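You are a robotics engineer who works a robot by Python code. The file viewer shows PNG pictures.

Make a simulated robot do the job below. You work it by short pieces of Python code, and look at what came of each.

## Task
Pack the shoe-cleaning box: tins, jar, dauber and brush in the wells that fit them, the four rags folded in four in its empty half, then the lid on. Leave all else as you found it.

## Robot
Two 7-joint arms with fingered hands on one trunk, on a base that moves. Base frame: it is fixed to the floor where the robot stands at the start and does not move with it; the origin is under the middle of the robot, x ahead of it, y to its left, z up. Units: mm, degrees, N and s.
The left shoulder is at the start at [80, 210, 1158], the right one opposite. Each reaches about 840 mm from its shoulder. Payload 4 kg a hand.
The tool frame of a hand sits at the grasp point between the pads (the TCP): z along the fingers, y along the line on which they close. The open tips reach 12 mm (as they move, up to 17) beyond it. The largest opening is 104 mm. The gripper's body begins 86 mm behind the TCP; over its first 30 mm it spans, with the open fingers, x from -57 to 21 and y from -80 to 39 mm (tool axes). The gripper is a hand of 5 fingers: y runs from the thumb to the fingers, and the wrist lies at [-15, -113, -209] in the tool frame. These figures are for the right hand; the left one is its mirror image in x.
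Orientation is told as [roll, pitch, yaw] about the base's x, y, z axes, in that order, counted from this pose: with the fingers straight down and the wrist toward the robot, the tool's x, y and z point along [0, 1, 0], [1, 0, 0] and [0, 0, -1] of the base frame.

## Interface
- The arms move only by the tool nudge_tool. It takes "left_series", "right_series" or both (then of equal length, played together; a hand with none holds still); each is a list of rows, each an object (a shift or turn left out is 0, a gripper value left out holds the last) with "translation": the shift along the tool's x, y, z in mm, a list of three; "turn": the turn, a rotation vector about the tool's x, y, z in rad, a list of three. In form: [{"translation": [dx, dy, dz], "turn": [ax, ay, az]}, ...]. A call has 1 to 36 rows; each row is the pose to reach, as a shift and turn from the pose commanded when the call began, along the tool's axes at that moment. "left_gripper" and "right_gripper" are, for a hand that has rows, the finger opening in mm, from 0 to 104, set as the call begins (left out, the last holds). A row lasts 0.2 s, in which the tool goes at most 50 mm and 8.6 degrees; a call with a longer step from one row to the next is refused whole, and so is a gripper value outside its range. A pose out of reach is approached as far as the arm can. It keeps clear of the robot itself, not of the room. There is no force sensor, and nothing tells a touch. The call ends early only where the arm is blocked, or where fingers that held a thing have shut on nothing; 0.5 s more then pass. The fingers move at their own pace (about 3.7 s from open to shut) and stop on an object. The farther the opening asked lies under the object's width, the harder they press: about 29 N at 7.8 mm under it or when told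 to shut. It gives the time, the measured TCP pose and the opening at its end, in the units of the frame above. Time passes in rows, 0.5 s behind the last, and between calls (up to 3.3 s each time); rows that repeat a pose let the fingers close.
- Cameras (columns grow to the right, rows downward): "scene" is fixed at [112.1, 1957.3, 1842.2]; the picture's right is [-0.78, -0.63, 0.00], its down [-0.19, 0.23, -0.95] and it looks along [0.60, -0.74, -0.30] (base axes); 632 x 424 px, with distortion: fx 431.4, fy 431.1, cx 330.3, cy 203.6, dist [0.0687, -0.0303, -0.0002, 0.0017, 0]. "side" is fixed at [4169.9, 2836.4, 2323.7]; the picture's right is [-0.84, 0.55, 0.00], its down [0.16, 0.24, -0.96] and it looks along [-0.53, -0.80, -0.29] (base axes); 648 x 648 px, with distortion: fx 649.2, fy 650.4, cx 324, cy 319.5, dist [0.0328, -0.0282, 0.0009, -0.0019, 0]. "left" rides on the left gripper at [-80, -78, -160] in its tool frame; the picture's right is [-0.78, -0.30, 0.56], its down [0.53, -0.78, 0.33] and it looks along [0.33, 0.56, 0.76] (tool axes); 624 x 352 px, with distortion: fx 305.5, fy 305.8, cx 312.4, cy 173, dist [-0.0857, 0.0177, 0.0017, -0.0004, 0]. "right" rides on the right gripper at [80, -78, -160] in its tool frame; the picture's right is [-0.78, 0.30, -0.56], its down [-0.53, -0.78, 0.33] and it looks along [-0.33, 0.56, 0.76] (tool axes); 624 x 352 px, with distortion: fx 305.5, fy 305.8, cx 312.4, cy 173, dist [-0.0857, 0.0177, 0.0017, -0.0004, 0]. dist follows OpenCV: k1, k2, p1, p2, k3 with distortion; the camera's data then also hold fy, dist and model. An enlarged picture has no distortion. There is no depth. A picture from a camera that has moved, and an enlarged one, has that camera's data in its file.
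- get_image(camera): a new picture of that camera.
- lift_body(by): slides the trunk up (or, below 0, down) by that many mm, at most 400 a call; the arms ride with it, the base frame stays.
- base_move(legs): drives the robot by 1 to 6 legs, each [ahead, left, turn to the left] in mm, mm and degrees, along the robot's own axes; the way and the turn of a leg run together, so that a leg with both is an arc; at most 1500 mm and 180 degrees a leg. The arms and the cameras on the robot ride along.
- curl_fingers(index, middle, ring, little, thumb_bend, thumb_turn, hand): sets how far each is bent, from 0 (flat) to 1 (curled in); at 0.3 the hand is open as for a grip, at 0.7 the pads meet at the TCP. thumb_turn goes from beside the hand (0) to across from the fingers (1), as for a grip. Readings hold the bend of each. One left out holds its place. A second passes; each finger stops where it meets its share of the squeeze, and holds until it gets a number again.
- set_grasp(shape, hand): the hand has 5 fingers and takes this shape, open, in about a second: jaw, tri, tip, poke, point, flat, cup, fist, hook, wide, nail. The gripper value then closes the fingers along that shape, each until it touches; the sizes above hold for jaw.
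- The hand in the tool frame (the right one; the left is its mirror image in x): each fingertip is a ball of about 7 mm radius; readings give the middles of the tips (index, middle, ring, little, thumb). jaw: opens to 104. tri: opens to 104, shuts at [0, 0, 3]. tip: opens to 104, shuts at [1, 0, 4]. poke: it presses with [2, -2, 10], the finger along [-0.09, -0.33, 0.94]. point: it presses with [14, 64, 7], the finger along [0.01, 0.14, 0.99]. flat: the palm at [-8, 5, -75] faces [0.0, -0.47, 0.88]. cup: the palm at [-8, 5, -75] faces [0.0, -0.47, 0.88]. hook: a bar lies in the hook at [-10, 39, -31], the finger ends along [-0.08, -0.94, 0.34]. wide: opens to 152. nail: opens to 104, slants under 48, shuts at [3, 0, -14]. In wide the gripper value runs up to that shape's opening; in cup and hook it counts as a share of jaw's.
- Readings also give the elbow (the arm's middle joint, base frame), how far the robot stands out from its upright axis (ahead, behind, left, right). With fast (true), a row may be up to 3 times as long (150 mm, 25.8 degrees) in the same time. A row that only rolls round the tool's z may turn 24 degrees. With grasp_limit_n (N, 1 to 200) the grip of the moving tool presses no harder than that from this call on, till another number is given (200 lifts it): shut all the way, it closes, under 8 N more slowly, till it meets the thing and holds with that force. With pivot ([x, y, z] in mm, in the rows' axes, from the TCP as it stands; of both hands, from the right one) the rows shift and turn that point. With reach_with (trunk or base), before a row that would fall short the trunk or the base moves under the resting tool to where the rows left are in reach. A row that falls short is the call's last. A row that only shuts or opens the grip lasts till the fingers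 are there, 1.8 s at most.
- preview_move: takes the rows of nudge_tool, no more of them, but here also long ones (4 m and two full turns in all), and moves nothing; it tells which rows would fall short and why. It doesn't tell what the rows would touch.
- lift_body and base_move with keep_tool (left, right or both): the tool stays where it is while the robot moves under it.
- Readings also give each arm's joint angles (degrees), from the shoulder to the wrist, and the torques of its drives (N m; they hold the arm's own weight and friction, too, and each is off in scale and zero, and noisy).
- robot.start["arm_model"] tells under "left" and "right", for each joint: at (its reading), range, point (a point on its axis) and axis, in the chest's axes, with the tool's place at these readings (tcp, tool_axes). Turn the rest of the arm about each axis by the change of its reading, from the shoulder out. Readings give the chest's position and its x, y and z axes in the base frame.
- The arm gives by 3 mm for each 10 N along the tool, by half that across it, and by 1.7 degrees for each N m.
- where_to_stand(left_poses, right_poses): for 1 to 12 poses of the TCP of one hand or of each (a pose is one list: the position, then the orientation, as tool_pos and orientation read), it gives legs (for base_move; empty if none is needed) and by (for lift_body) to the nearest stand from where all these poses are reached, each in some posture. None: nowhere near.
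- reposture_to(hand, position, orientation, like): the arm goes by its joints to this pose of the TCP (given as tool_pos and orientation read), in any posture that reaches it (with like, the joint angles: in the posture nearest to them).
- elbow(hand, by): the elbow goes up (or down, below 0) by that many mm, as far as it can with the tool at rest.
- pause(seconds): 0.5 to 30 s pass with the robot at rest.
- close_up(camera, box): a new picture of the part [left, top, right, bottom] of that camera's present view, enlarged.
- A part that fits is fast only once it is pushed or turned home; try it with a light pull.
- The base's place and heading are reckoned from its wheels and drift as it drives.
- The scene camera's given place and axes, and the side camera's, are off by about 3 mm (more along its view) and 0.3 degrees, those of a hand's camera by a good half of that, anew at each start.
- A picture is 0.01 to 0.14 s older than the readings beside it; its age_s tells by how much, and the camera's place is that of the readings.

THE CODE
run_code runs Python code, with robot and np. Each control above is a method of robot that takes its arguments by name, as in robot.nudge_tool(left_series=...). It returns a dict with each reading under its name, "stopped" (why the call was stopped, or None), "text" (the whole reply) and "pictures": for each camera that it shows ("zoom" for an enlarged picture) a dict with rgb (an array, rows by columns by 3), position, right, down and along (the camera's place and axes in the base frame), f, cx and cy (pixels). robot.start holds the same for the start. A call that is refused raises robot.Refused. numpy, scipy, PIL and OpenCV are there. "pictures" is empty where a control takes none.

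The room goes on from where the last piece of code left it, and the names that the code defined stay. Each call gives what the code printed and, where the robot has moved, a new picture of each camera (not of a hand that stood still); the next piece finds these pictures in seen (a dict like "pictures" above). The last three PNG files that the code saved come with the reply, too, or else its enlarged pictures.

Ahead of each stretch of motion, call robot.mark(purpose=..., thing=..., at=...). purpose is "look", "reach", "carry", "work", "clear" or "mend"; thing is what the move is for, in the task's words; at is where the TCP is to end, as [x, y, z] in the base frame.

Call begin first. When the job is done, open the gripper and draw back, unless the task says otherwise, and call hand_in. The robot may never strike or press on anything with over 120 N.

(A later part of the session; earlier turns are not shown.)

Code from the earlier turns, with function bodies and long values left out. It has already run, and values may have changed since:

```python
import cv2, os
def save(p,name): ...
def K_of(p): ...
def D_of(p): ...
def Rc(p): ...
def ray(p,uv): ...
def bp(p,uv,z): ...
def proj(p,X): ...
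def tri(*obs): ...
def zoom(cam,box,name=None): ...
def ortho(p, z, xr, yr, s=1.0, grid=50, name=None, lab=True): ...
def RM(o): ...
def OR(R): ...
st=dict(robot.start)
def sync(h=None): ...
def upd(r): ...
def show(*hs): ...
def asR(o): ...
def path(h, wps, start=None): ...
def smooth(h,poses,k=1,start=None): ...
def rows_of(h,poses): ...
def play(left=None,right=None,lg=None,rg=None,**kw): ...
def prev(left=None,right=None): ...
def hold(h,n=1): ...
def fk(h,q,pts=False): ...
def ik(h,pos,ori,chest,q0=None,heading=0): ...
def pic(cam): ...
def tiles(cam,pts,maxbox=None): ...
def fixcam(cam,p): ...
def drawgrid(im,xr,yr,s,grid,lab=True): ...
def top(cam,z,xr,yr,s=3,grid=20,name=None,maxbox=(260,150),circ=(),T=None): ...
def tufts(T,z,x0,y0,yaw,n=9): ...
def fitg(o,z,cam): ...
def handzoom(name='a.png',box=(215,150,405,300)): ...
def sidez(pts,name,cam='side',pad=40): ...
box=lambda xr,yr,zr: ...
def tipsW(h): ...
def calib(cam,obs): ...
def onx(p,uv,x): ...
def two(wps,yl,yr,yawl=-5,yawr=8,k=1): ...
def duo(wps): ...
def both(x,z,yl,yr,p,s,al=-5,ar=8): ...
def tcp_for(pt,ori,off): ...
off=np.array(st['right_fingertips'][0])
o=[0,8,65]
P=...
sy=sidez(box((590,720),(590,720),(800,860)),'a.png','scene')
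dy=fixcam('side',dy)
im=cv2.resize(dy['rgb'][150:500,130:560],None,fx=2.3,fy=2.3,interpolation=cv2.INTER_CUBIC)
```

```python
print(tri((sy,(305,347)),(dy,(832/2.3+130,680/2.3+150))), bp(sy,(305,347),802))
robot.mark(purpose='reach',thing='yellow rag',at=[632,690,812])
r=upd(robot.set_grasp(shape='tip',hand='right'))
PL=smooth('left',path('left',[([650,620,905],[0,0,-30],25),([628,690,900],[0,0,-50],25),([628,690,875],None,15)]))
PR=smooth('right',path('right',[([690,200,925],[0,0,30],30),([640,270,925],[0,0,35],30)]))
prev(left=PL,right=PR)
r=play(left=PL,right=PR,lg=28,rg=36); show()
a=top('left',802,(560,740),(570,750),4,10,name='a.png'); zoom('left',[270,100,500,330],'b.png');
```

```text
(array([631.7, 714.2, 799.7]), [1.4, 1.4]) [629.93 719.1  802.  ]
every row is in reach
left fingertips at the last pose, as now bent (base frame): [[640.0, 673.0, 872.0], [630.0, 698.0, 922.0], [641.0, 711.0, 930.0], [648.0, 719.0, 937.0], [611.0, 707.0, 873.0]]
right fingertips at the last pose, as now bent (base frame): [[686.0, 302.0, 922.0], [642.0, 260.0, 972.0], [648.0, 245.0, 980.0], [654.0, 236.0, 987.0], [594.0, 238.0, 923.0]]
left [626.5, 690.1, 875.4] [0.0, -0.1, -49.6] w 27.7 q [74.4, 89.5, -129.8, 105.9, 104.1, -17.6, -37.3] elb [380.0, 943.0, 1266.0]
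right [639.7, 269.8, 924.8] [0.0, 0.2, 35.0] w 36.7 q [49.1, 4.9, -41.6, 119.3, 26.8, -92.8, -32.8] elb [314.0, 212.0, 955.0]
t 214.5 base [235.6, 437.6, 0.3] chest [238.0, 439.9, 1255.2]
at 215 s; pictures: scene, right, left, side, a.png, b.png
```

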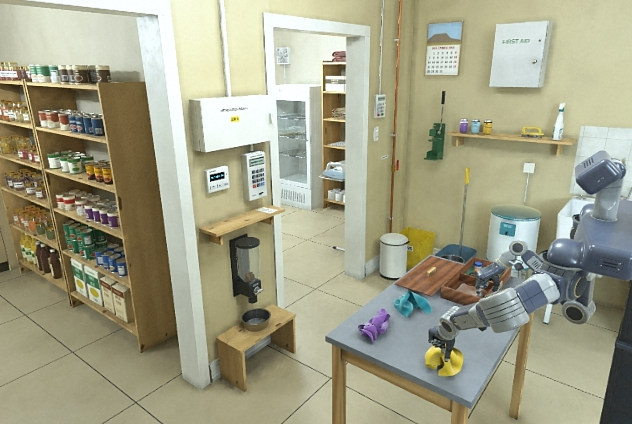

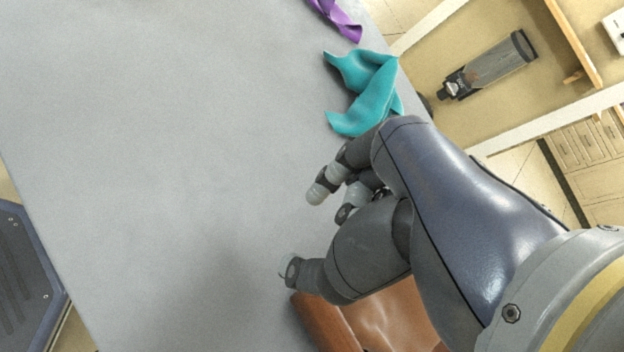

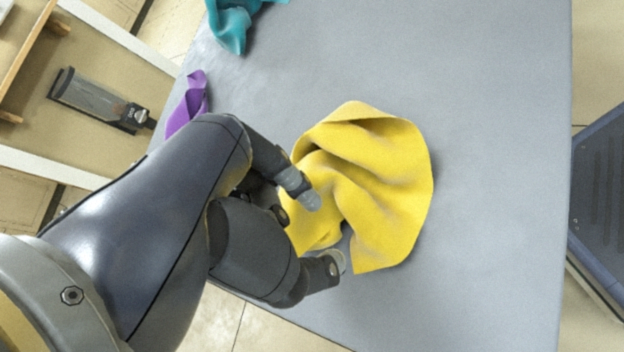

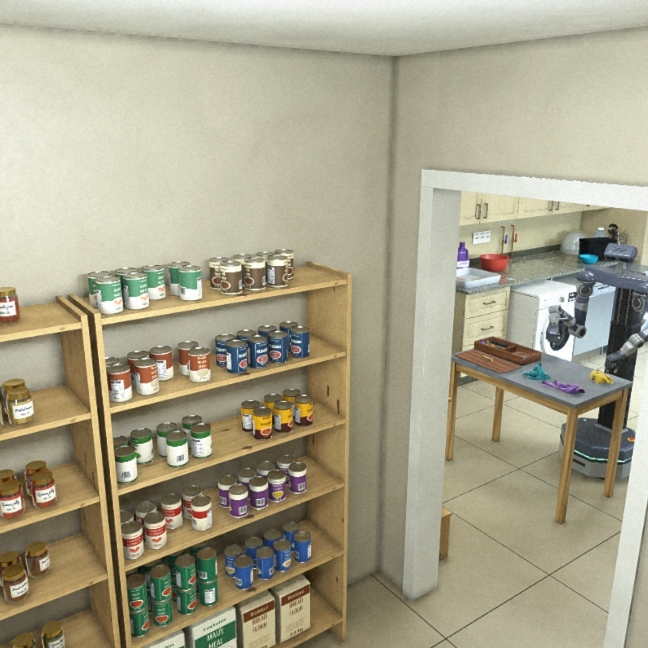

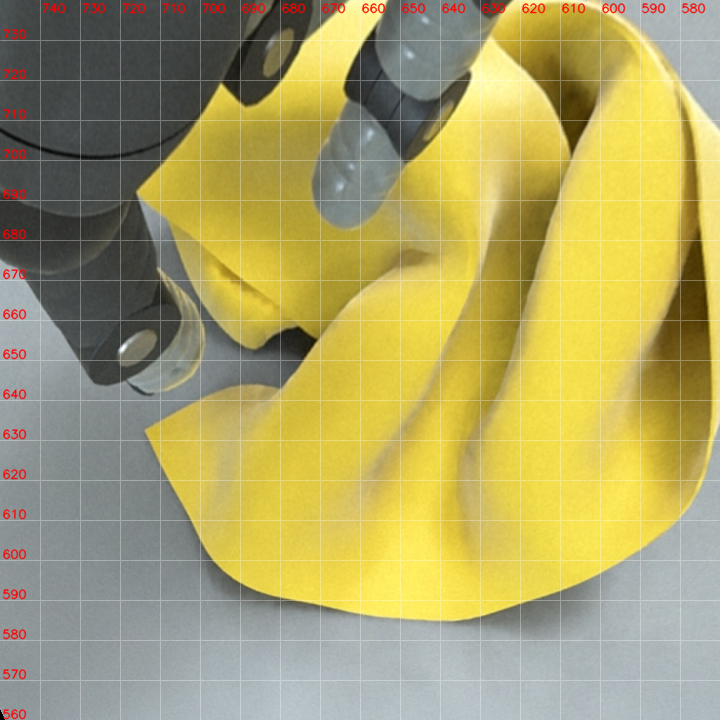

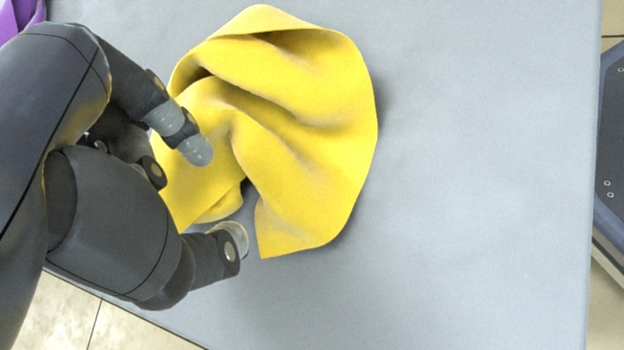

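```python
PL=smooth('left',path('left',[([627.5,687,835],[0,0,-62],15),([627.5,687,810],None,7)]))
L2=path('left',[([630,660,900],[0,0,-55],20),([650,560,1050],[0,-10,-45],25),([660,480,1150],[0,-20,-40],25)],PL[-1])
prev(left=PL+L2)
```

```text
every row is in reach
left fingertips at the last pose, as now bent (base frame): [[675.0, 466.0, 1154.0], [649.0, 499.0, 1194.0], [656.0, 516.0, 1200.0], [660.0, 526.0, 1206.0], [644.0, 493.0, 1140.0]]
at 215 s; pictures: scene, side
```

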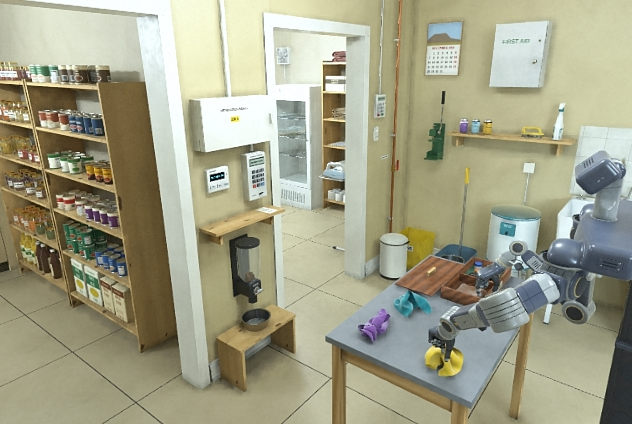

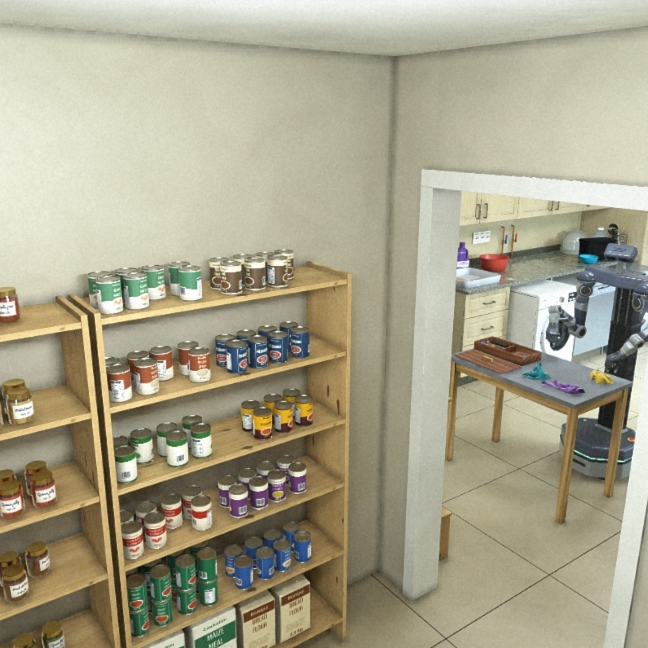

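```python
r=play(left=PL,lg=23); show('left')
a=zoom('left',[224,130,434,310])['rgb']
r=play(left=hold('left',1),lg=0,grasp_limit_n=12); show('left'); print(st['left_fingertips'])
b=zoom('left',[224,130,434,310])['rgb']
save(np.vstack([a,b]),'a.png')
```

```text
left [625.4, 686.2, 812.5] [-0.2, -0.1, -61.6] w 22.4 q [75.0, 74.1, -126.7, 93.1, 109.0, -29.5, -62.8] elb [374.0, 936.0, 1184.0]
t 216.3 base [235.6, 437.6, 0.3] chest [237.1, 439.6, 1254.2]
left [625.9, 685.7, 812.5] [-0.2, -0.4, -61.6] w 0.0 q [75.2, 73.9, -126.6, 93.1, 109.1, -29.5, -63.2] elb [373.0, 936.0, 1183.0]
t 218.4 base [235.6, 437.6, 0.3] chest [237.4, 439.5, 1254.1]
[[-0.7, 7.0, 3.7], [9.2, -4.4, -53.3], [24.8, -7.5, -61.4], [35.9, -7.8, -67.1], [1.0, -3.2, 3.8]]
at 218 s; pictures: scene, left, side, a.png
```

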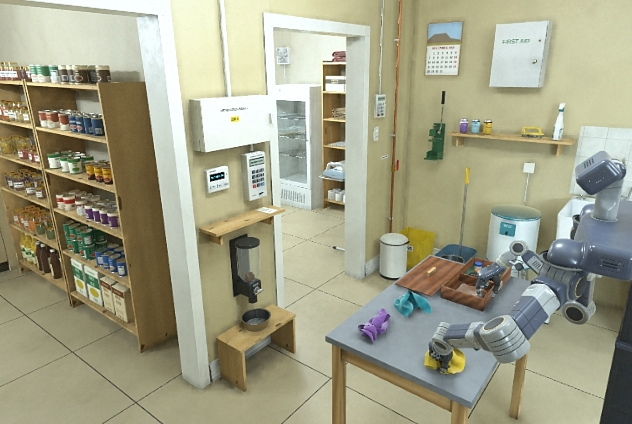

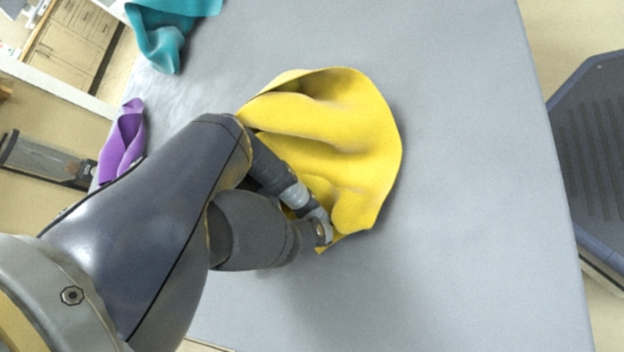

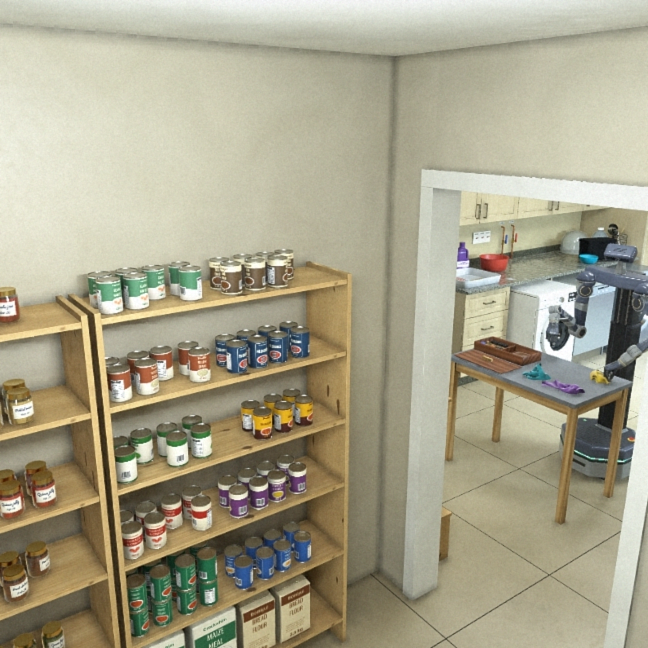

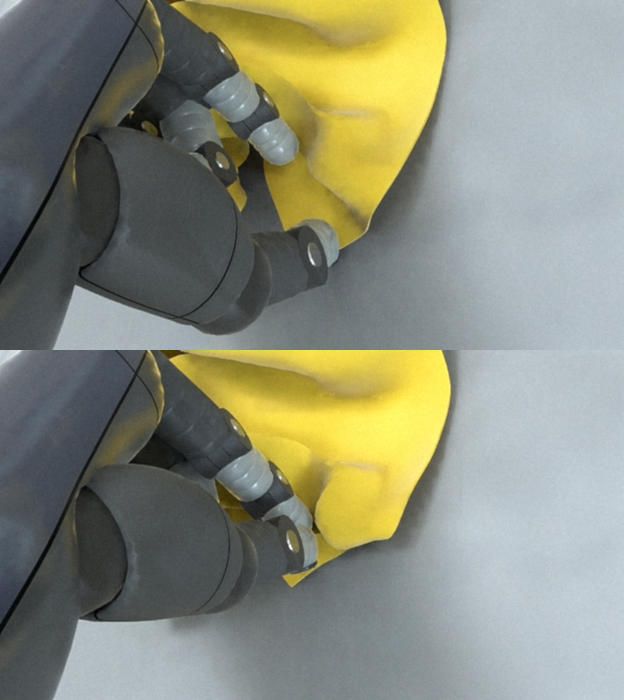

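```python
robot.mark(purpose='work',thing='yellow rag',at=[660,480,1150])
r=play(left=path('left',[([627.5,686,828],None,9),([630,675,870],[0,0,-58],16)])); show('left'); print(st['left_fingertips'])
zoom('left',[224,100,464,320],'a.png'); s1=sidez(box((590,720),(590,720),(800,900)),'b.png','scene')
```

```text
left [628.3, 675.1, 870.3] [-0.4, 0.0, -57.6] w 1.1 q [73.7, 84.8, -125.4, 103.0, 107.2, -25.9, -47.7] elb [382.0, 942.0, 1238.0]
t 220.1 base [235.6, 437.6, 0.3] chest [237.9, 439.8, 1254.1]
[[-1.9, 7.7, 4.2], [7.1, -3.0, -55.6], [25.0, -5.2, -62.7], [36.8, -7.2, -68.9], [-0.2, -3.9, 1.7]]
at 220 s; pictures: scene, left, side, a.png, b.png
```

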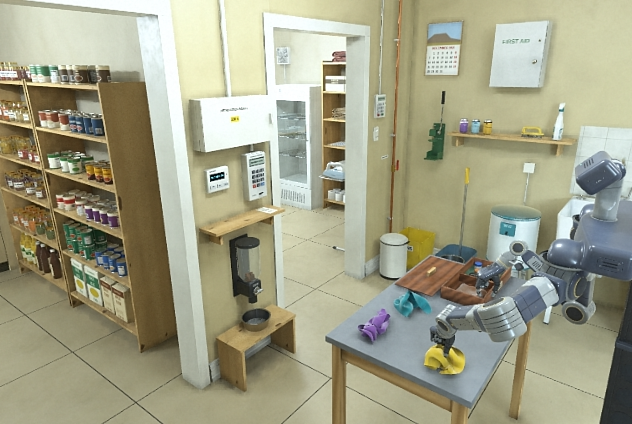

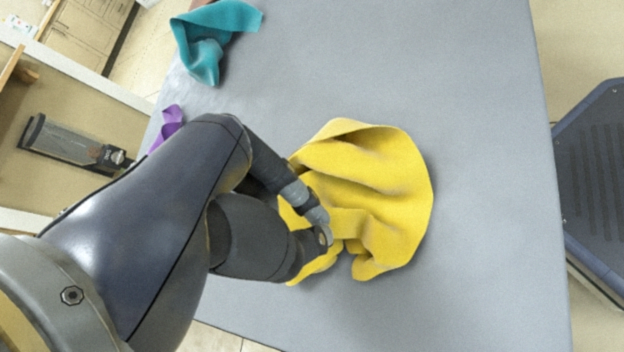

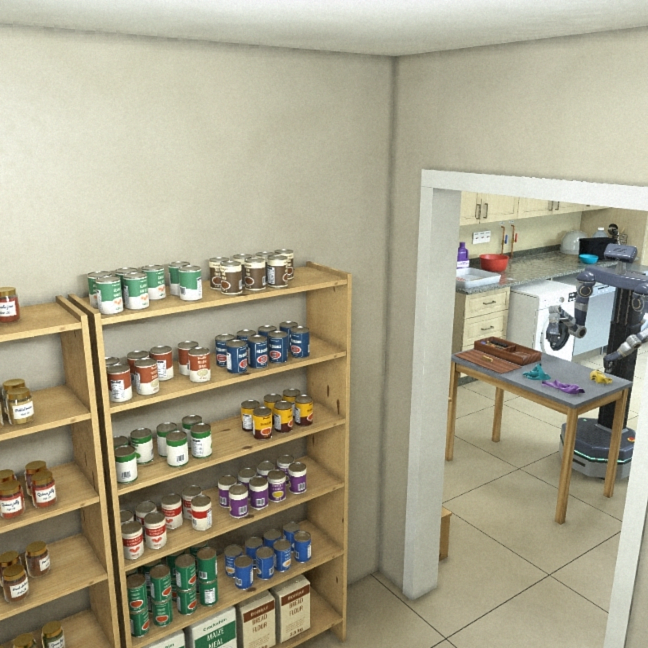

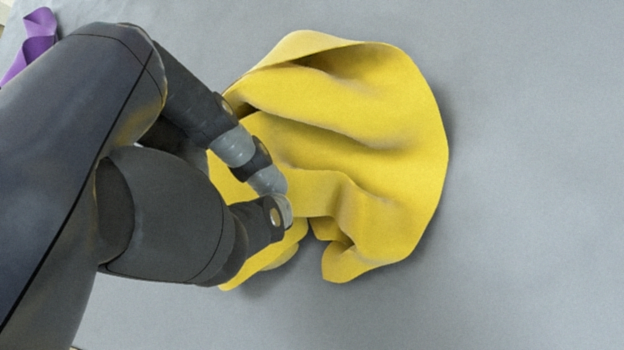

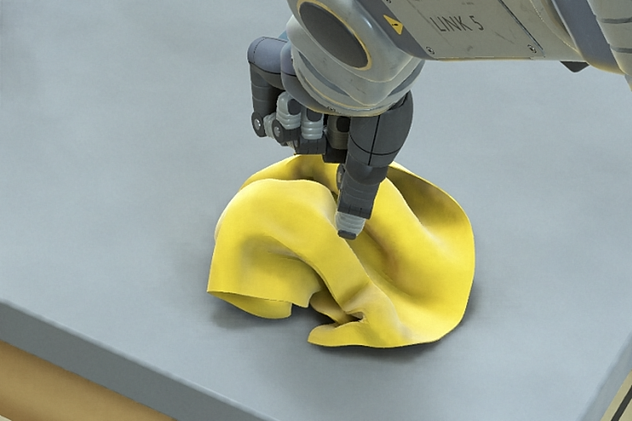

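```python
la=zoom('left',[320,205,410,295],'b.png')
a=top('left',803,(580,690),(630,740),7,10,name='a.png')
s1=sidez(box((610,660),(660,720),(800,820)),'c.png','scene')
```

```text
at 220 s; pictures: b.png, a.png, c.png
```

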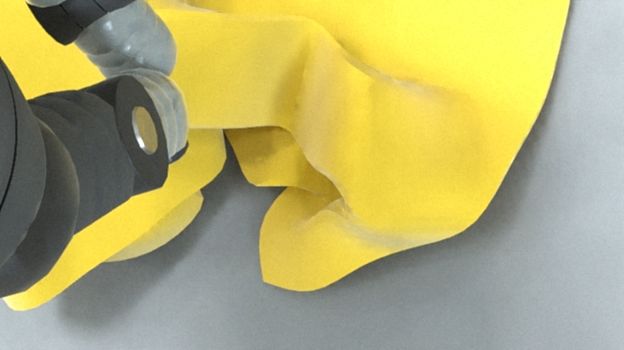

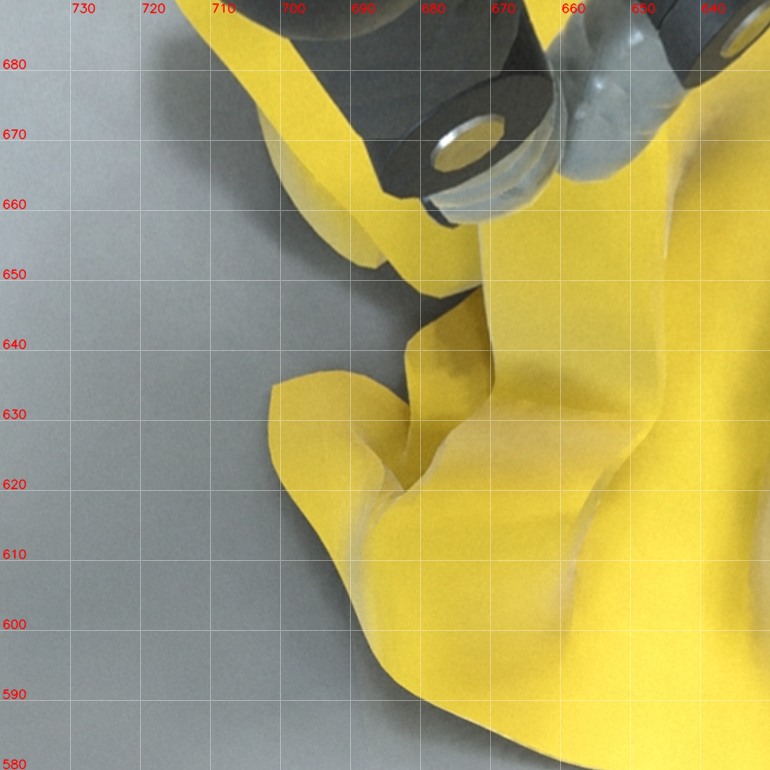

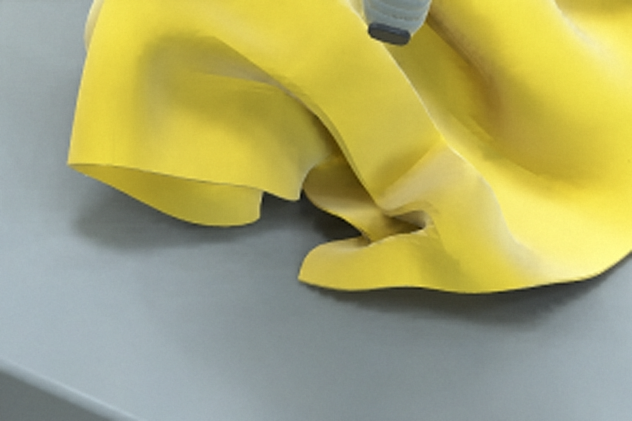

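```python
robot.mark(purpose='mend',thing='yellow rag',at=[611,680,812])
o=[0,-2,-68]
PL=smooth('left',path('left',[([613,682,850],o,8),([613,682,830],o,10),([613,682,808.5],None,7)]))
r=play(left=PL,lg=32); show('left')
a=zoom('left',[224,130,434,310])['rgb']
r=play(left=hold('left',1),lg=0,grasp_limit_n=12); show('left'); print(st['left_fingertips'])
b=zoom('left',[224,130,434,310])['rgb']
save(np.vstack([a,b]),'a.png'); s1=sidez(box((590,660),(650,720),(800,830)),'c.png','scene')
```

```text
left off by 4.5 [-1.6 -0.7  4.2]
left [611.4, 681.3, 812.7] [0.0, -1.8, -67.5] w 32.5 q [77.9, 71.3, -125.2, 92.9, 110.3, -34.8, -71.9] elb [358.0, 934.0, 1170.0]
t 222.6 base [235.6, 437.6, 0.3] chest [236.6, 439.4, 1255.4]
left off by 5.9 [-2.2  0.8  5.4]
left [610.8, 682.8, 813.9] [0.0, -1.5, -67.5] w 0.0 q [77.9, 71.7, -125.2, 93.2, 110.2, -34.8, -71.5] elb [358.0, 935.0, 1172.0]
t 225.2 base [235.6, 437.6, 0.3] chest [236.2, 439.7, 1255.2]
[[-2.2, 0.5, 3.1], [7.1, -3.1, -52.8], [25.0, -7.7, -61.0], [36.6, -8.4, -67.6], [1.3, -13.5, 6.5]]
at 225 s; pictures: scene, left, side, a.png, c.png
```

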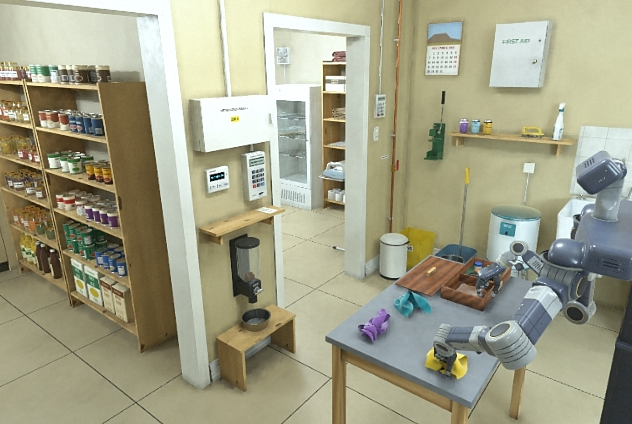

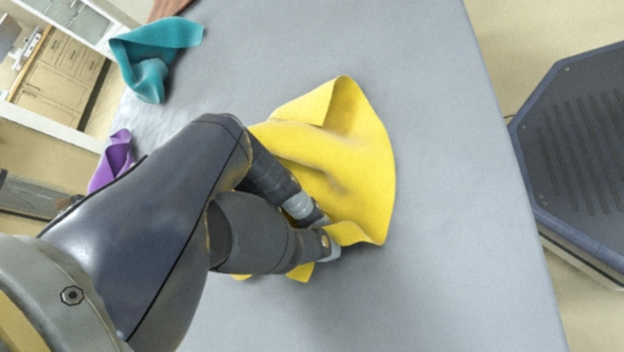

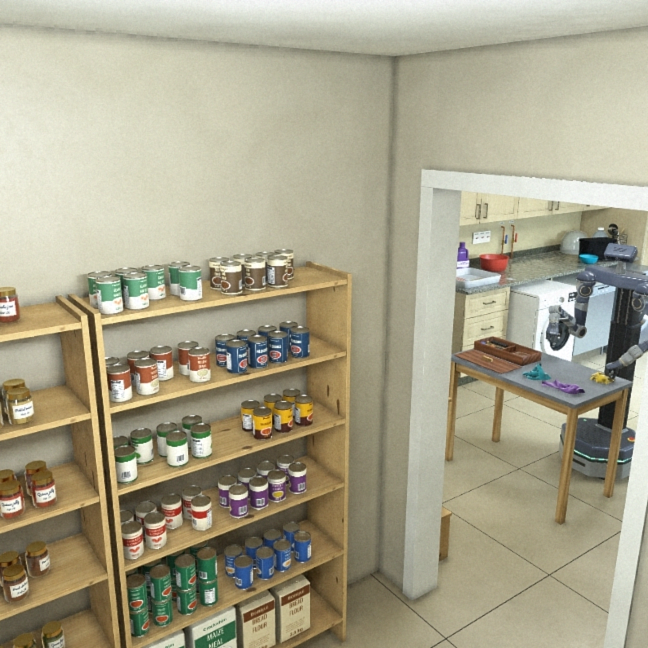

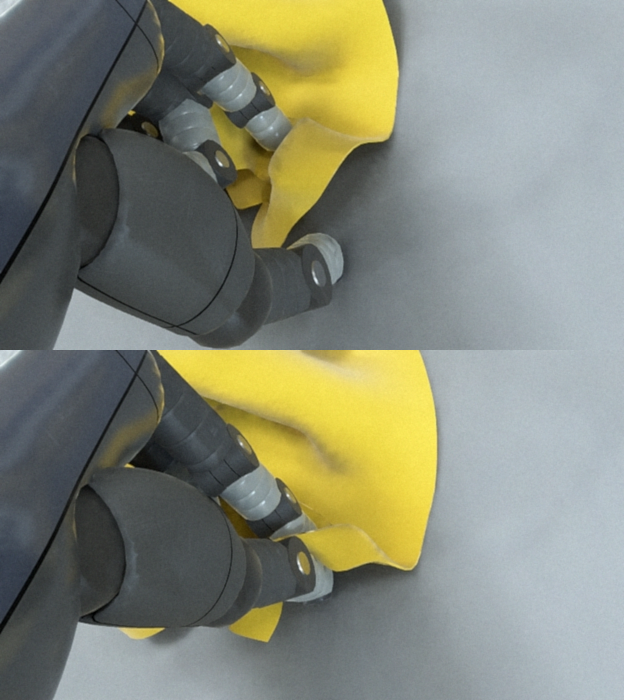

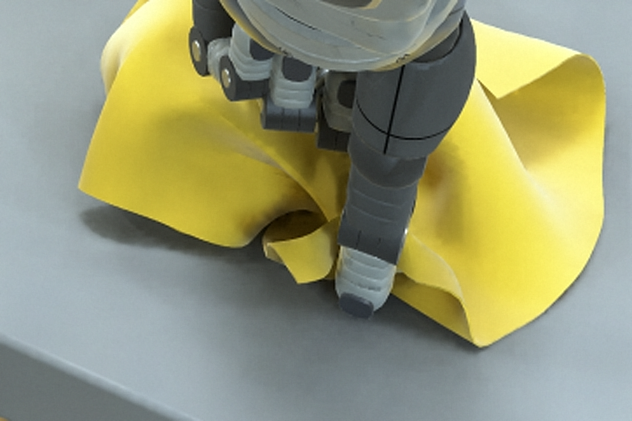

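```python
robot.mark(purpose='work',thing='yellow rag',at=[660,480,1150])
r=play(left=path('left',[([613,682,828],None,10),([620,675,870],[0,-2,-60],16)])); show('left'); print(st['left_fingertips'])
la=zoom('left',[224,100,464,320],'a.png')
def frac(p,col):
    h=cv2.cvtColor(p['rgb'],cv2.COLOR_RGB2HSV); lo,hi={'y':(20,35),'t':(80,100),'p':(125,155)}[col]
    return (h[...,0]>=lo)&(h[...,0]<=hi)&(h[...,1]>80)
s1=sidez(box((590,720),(590,720),(800,900)),'b.png','scene')
```

```text
left [618.6, 674.9, 870.7] [-0.2, -1.9, -59.8] w 0.0 q [77.3, 82.7, -124.7, 103.7, 109.5, -27.8, -54.7] elb [364.0, 945.0, 1228.0]
t 226.8 base [235.6, 437.6, 0.3] chest [237.8, 439.7, 1254.1]
[[-2.2, 0.5, 3.1], [7.9, -2.2, -58.7], [25.4, -4.1, -65.6], [37.3, -5.5, -70.2], [1.1, -11.7, 4.8]]
at 227 s; pictures: scene, left, side, a.png, b.png
```

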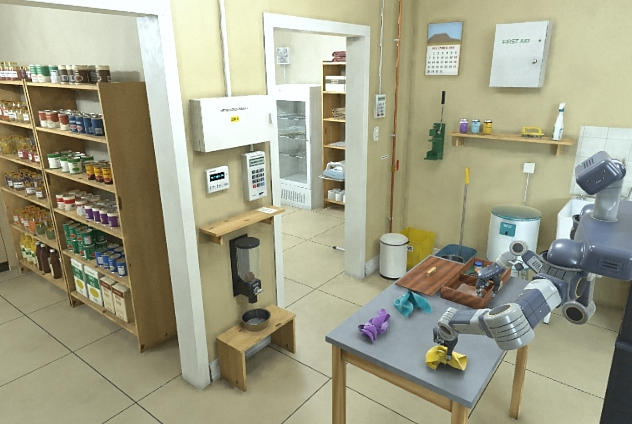

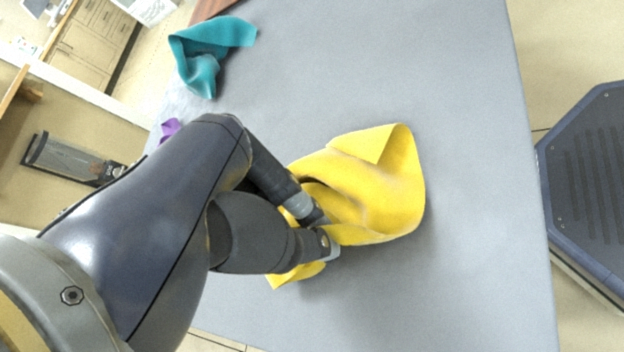

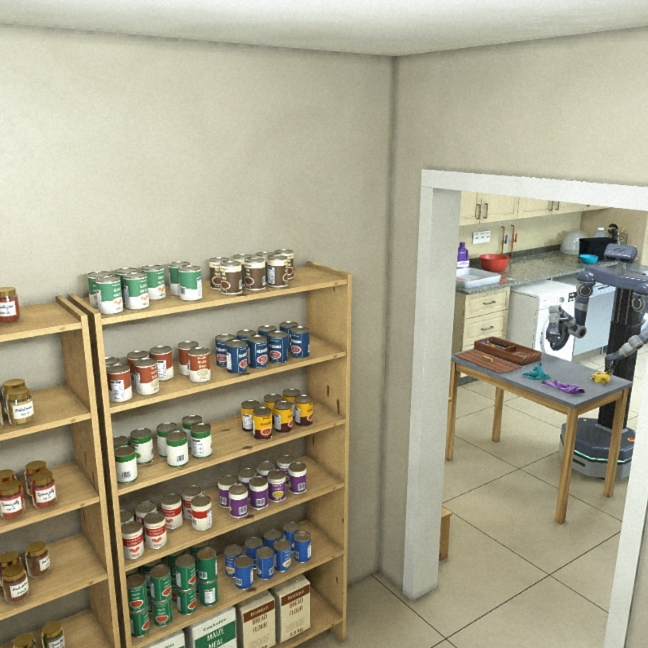

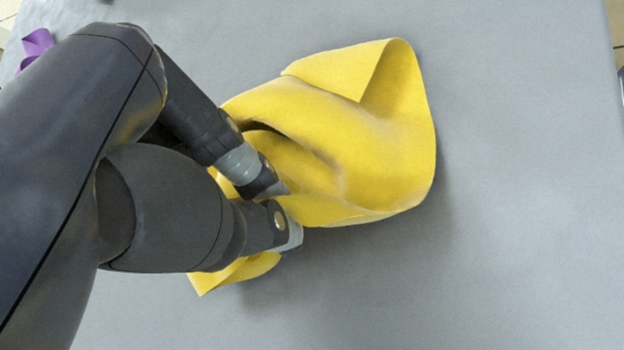

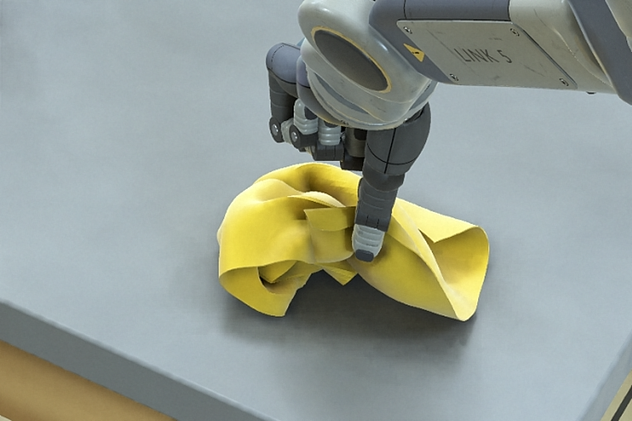

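```python
show()
PL=smooth('left',path('left',[([635,630,980],[0,-6,-52],25),([655,540,1100],[0,-14,-45],25),([665,470,1160],[0,-20,-40],22)]))
prev(left=PL)
r=play(left=PL); show('left')
d1=sidez(box((570,760),(350,600),(790,1180)),'a.png'); s1=sidez(box((570,760),(350,600),(790,1180)),'b.png','scene')
```

```text
left [618.6, 674.9, 870.7] [-0.2, -1.9, -59.8] w 0.0 q [77.3, 82.7, -124.7, 103.7, 109.5, -27.8, -54.7] elb [364.0, 945.0, 1228.0]
right [639.4, 269.5, 924.9] [0.1, 0.2, 34.9] w 36.7 q [49.1, 5.1, -41.6, 119.4, 26.8, -93.0, -32.6] elb [314.0, 212.0, 954.0]
t 226.8 base [235.6, 437.6, 0.3] chest [237.8, 439.7, 1254.1]
every row is in reach
left fingertips at the last pose, as now bent (base frame): [[664.0, 468.0, 1158.0], [653.0, 490.0, 1214.0], [661.0, 506.0, 1220.0], [666.0, 517.0, 1225.0], [658.0, 477.0, 1152.0]]
left [664.9, 470.0, 1160.4] [-0.1, -20.0, -39.7] w 0.0 q [49.3, 94.6, -74.4, 126.2, 64.1, -56.3, 47.7] elb [494.0, 890.0, 1273.0]
t 231.3 base [235.6, 437.6, 0.3] chest [238.2, 439.3, 1254.0]
at 232 s; pictures: scene, left, side, a.png, b.png
```

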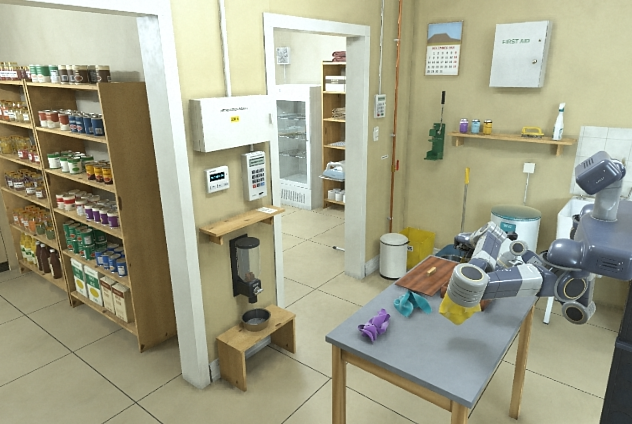

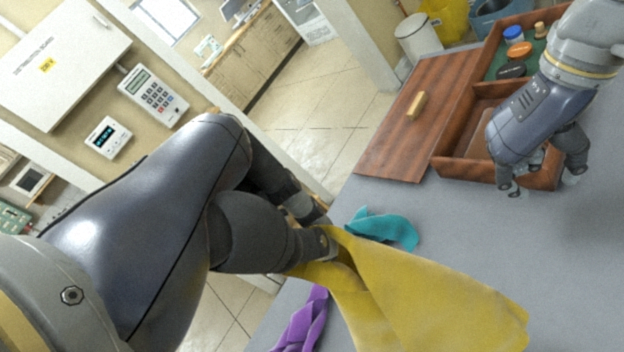

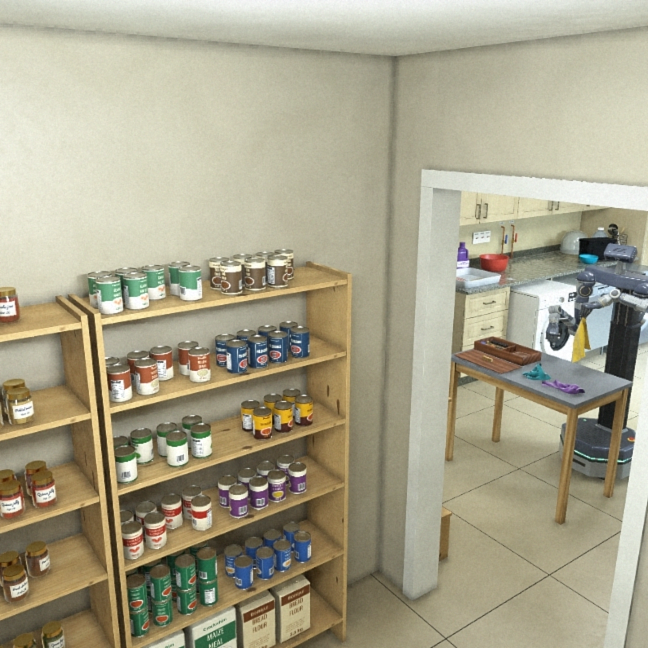

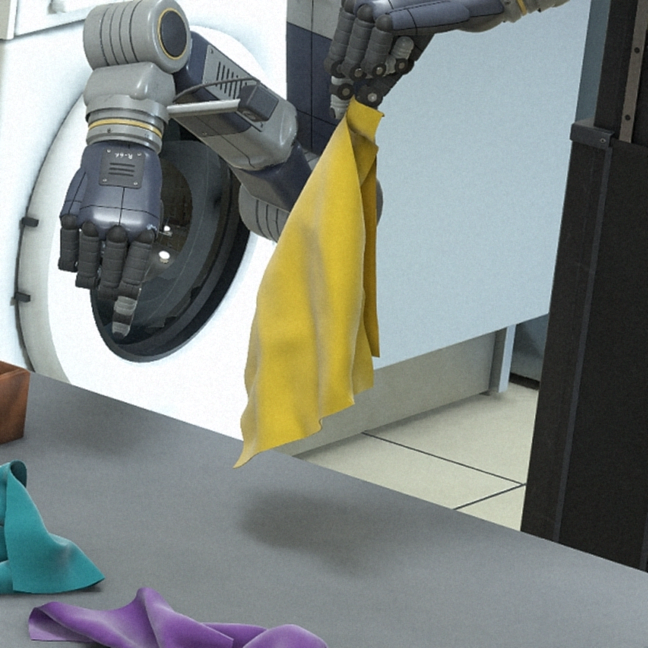

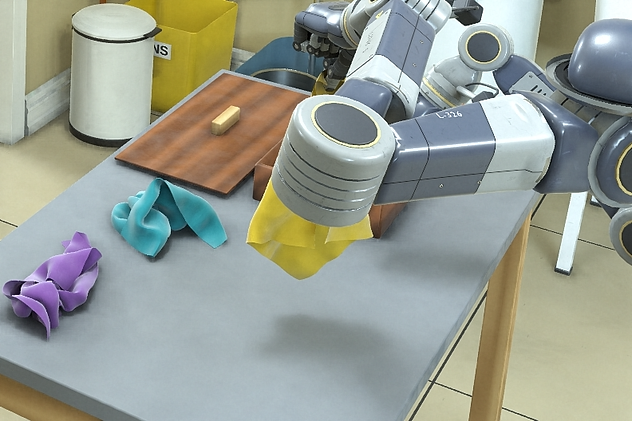

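```python
print(tipsW('left')[0],proj(d1,tipsW('left')[0]),proj(d1,tipsW('right')[0]))
print('bottom',tri((d1,(235,467)),(s1,(300,279))))
print('near',tri((d1,(379,357)),(s1,(371,238))))
print('far',tri((d1,(322,428)),(s1,(247,243))),tri((d1,(372,388)),(s1,(247,243))))
pr=pic('right'); save(pr,'a.png')
s2=zoom('scene',[436,295,488,330],'b.png'); lz=zoom('left',[264,170,624,352],'c.png')
```

```text
[ 664.86  467.68 1158.16] [339.75 112.19] [120.34 331.55]
bottom (array([690.3, 431.9, 845.4]), [7.6, 7.6])
near (array([591.4, 475.1, 949.3]), [8.3, 8.3])
far (array([729.5, 528.6, 923.6]), [0.4, 0.4]) (array([713.3, 561.9, 955.2]), [9.0, 9.0])
at 235 s; pictures: a.png, b.png, c.png
```

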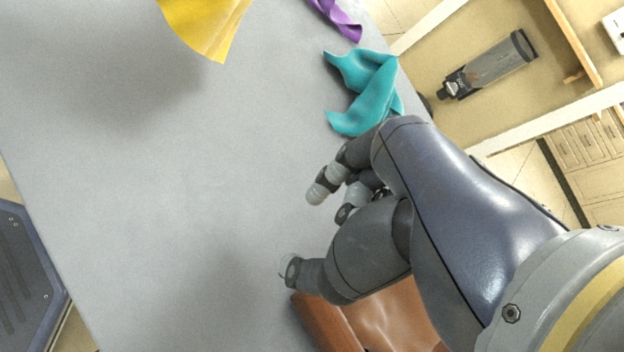

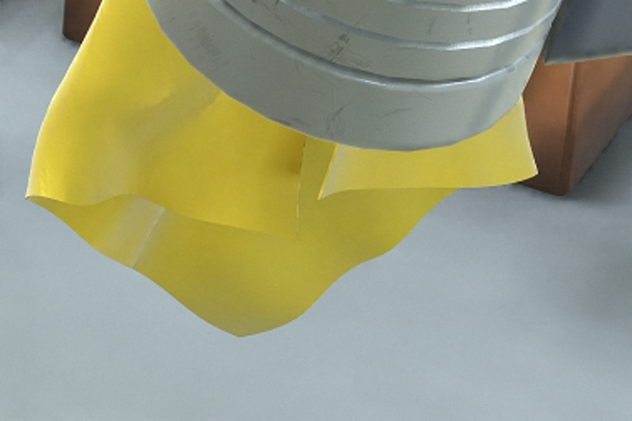

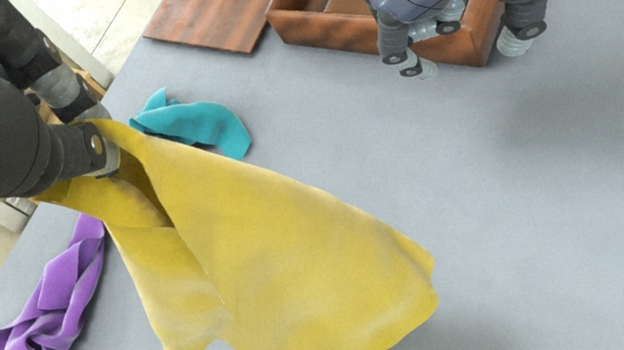

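```python
print('near',tri((d1,(379,357)),(s2,(320,200))),'far',tri((d1,(372,388)),(s2,(298,235))))
PL=smooth('left',path('left',[([640,500,1135],[0,-15,0],20),([650,510,1100],[0,-12,10],18),([730,510,1020],[0,-10,10],22),([810,505,940],[0,-10,5],22),([850,505,900],[0,-10,-10],18)]))
PR=path('right',[([620,360,920],[0,0,75],20)])
prev(left=PL)
```

```text
near (array([642.5, 515. , 958.8]), [3.6, 3.6]) far (array([649.4, 514.3, 938.3]), [0.8, 0.8])
every row is in reach
left fingertips at the last pose, as now bent (base frame): [[850.0, 503.0, 898.0], [839.0, 516.0, 957.0], [838.0, 533.0, 964.0], [839.0, 545.0, 968.0], [840.0, 509.0, 894.0]]
at 235 s; pictures: scene, side
```

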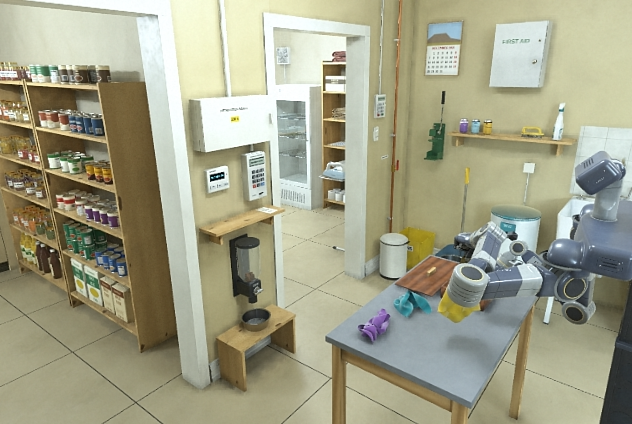

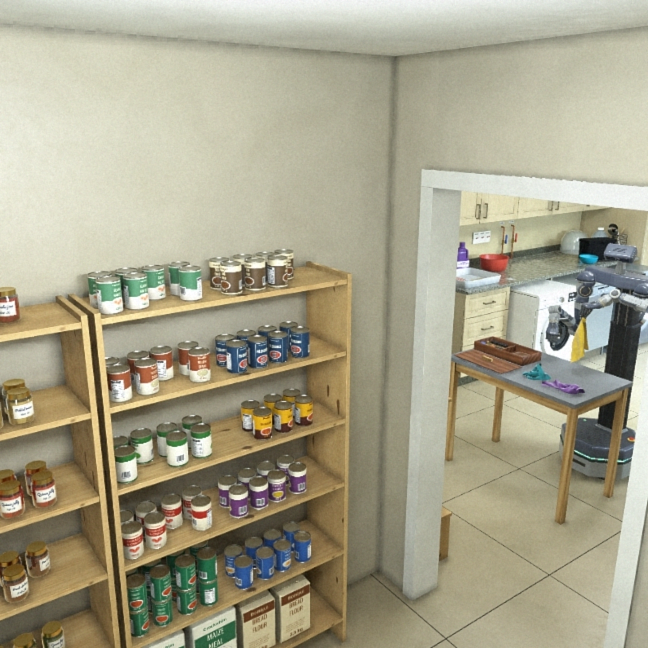

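```python
PR=path('right',[([630,340,920],[0,0,70],20,len(PL))])
r=play(left=PL,right=PR); show()
a=top('right',805,(520,880),(370,660),2.5,20,name='a.png')
d1=sidez(box((560,860),(400,620),(790,920)),'b.png'); s1=sidez(box((560,860),(400,620),(790,900)),'c.png','scene')
```

```text
left [849.5, 505.3, 900.1] [-0.2, -9.9, -9.5] w 0.0 q [23.2, 82.2, -116.1, 79.6, 31.6, -42.7, 84.7] elb [581.0, 785.0, 1223.0]
right [630.1, 339.0, 919.6] [0.2, -0.1, 69.9] w 36.7 q [42.9, 16.3, -48.7, 109.8, 45.1, -96.9, -47.6] elb [359.0, 170.0, 963.0]
t 240.7 base [235.6, 437.6, 0.3] chest [238.9, 439.0, 1254.6]
at 241 s; pictures: scene, right, left, side, a.png, b.png, c.png
```

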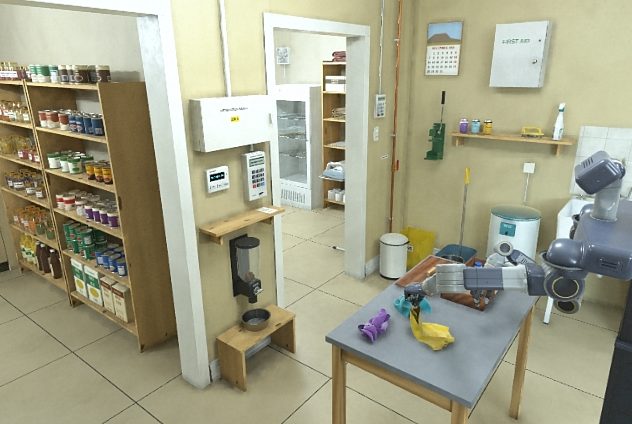

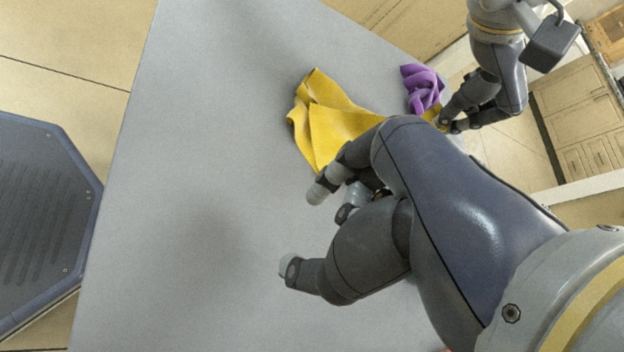

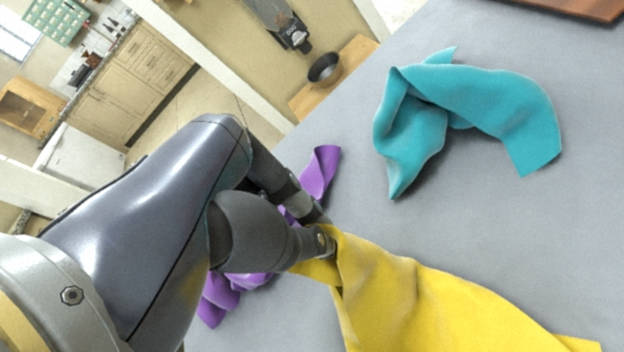

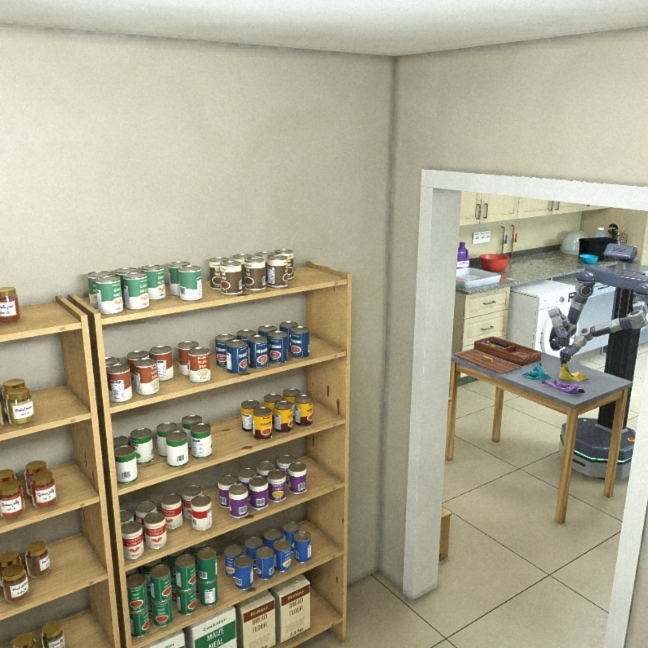

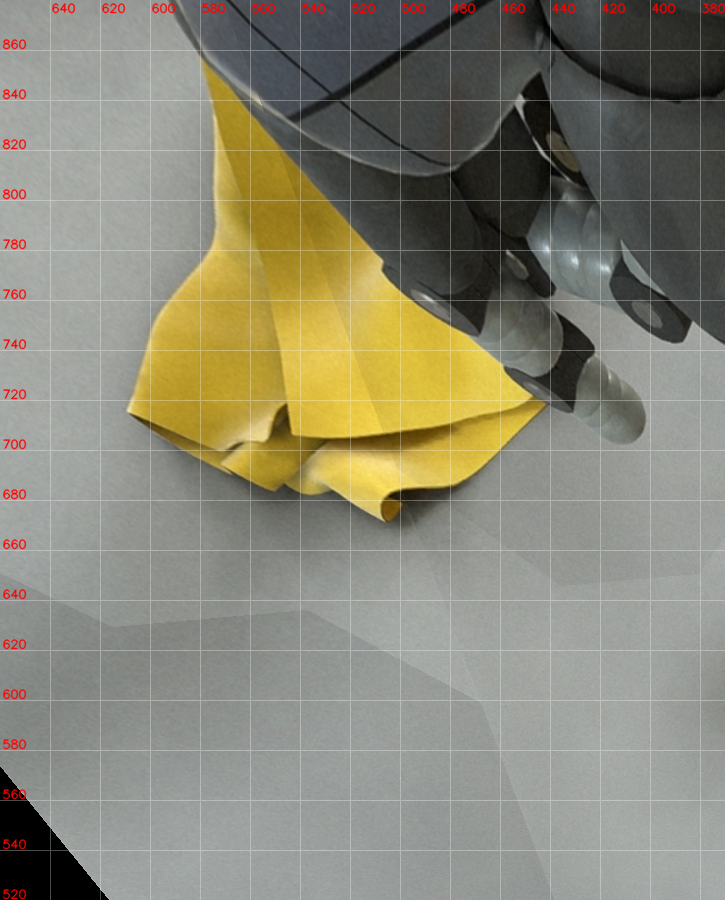

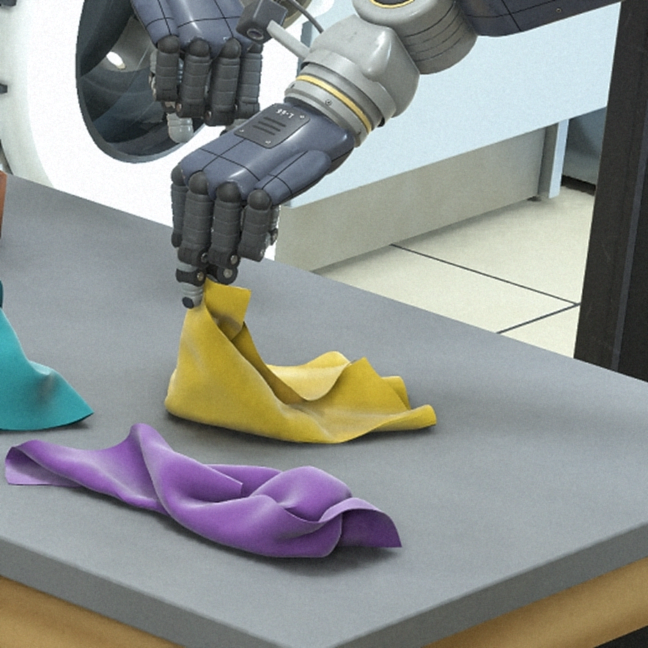

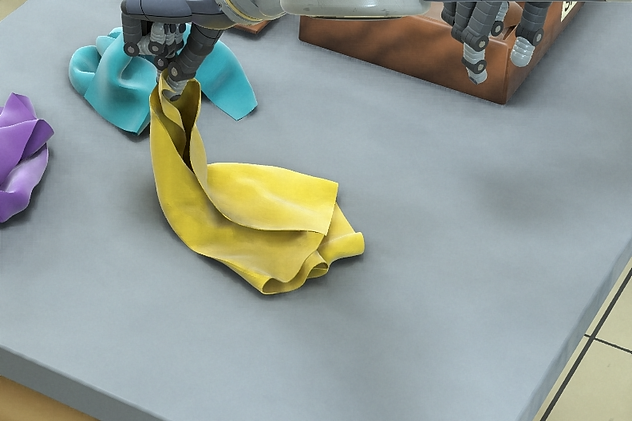

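```python
rz=zoom('right',[270,55,380,185],'a.png'); s2=zoom('scene',[420,318,460,352],'b.png'); dz_=fixcam('side',zoom('side',[563,362,593,386])); save(dz_,'c.png')
print(tri((seen['right'],(309,103)),(s1,(327,234))))
```

```text
(array([692.1, 523.8, 823.9]), [0.7, 0.7])
at 241 s; pictures: a.png, b.png, c.png
```

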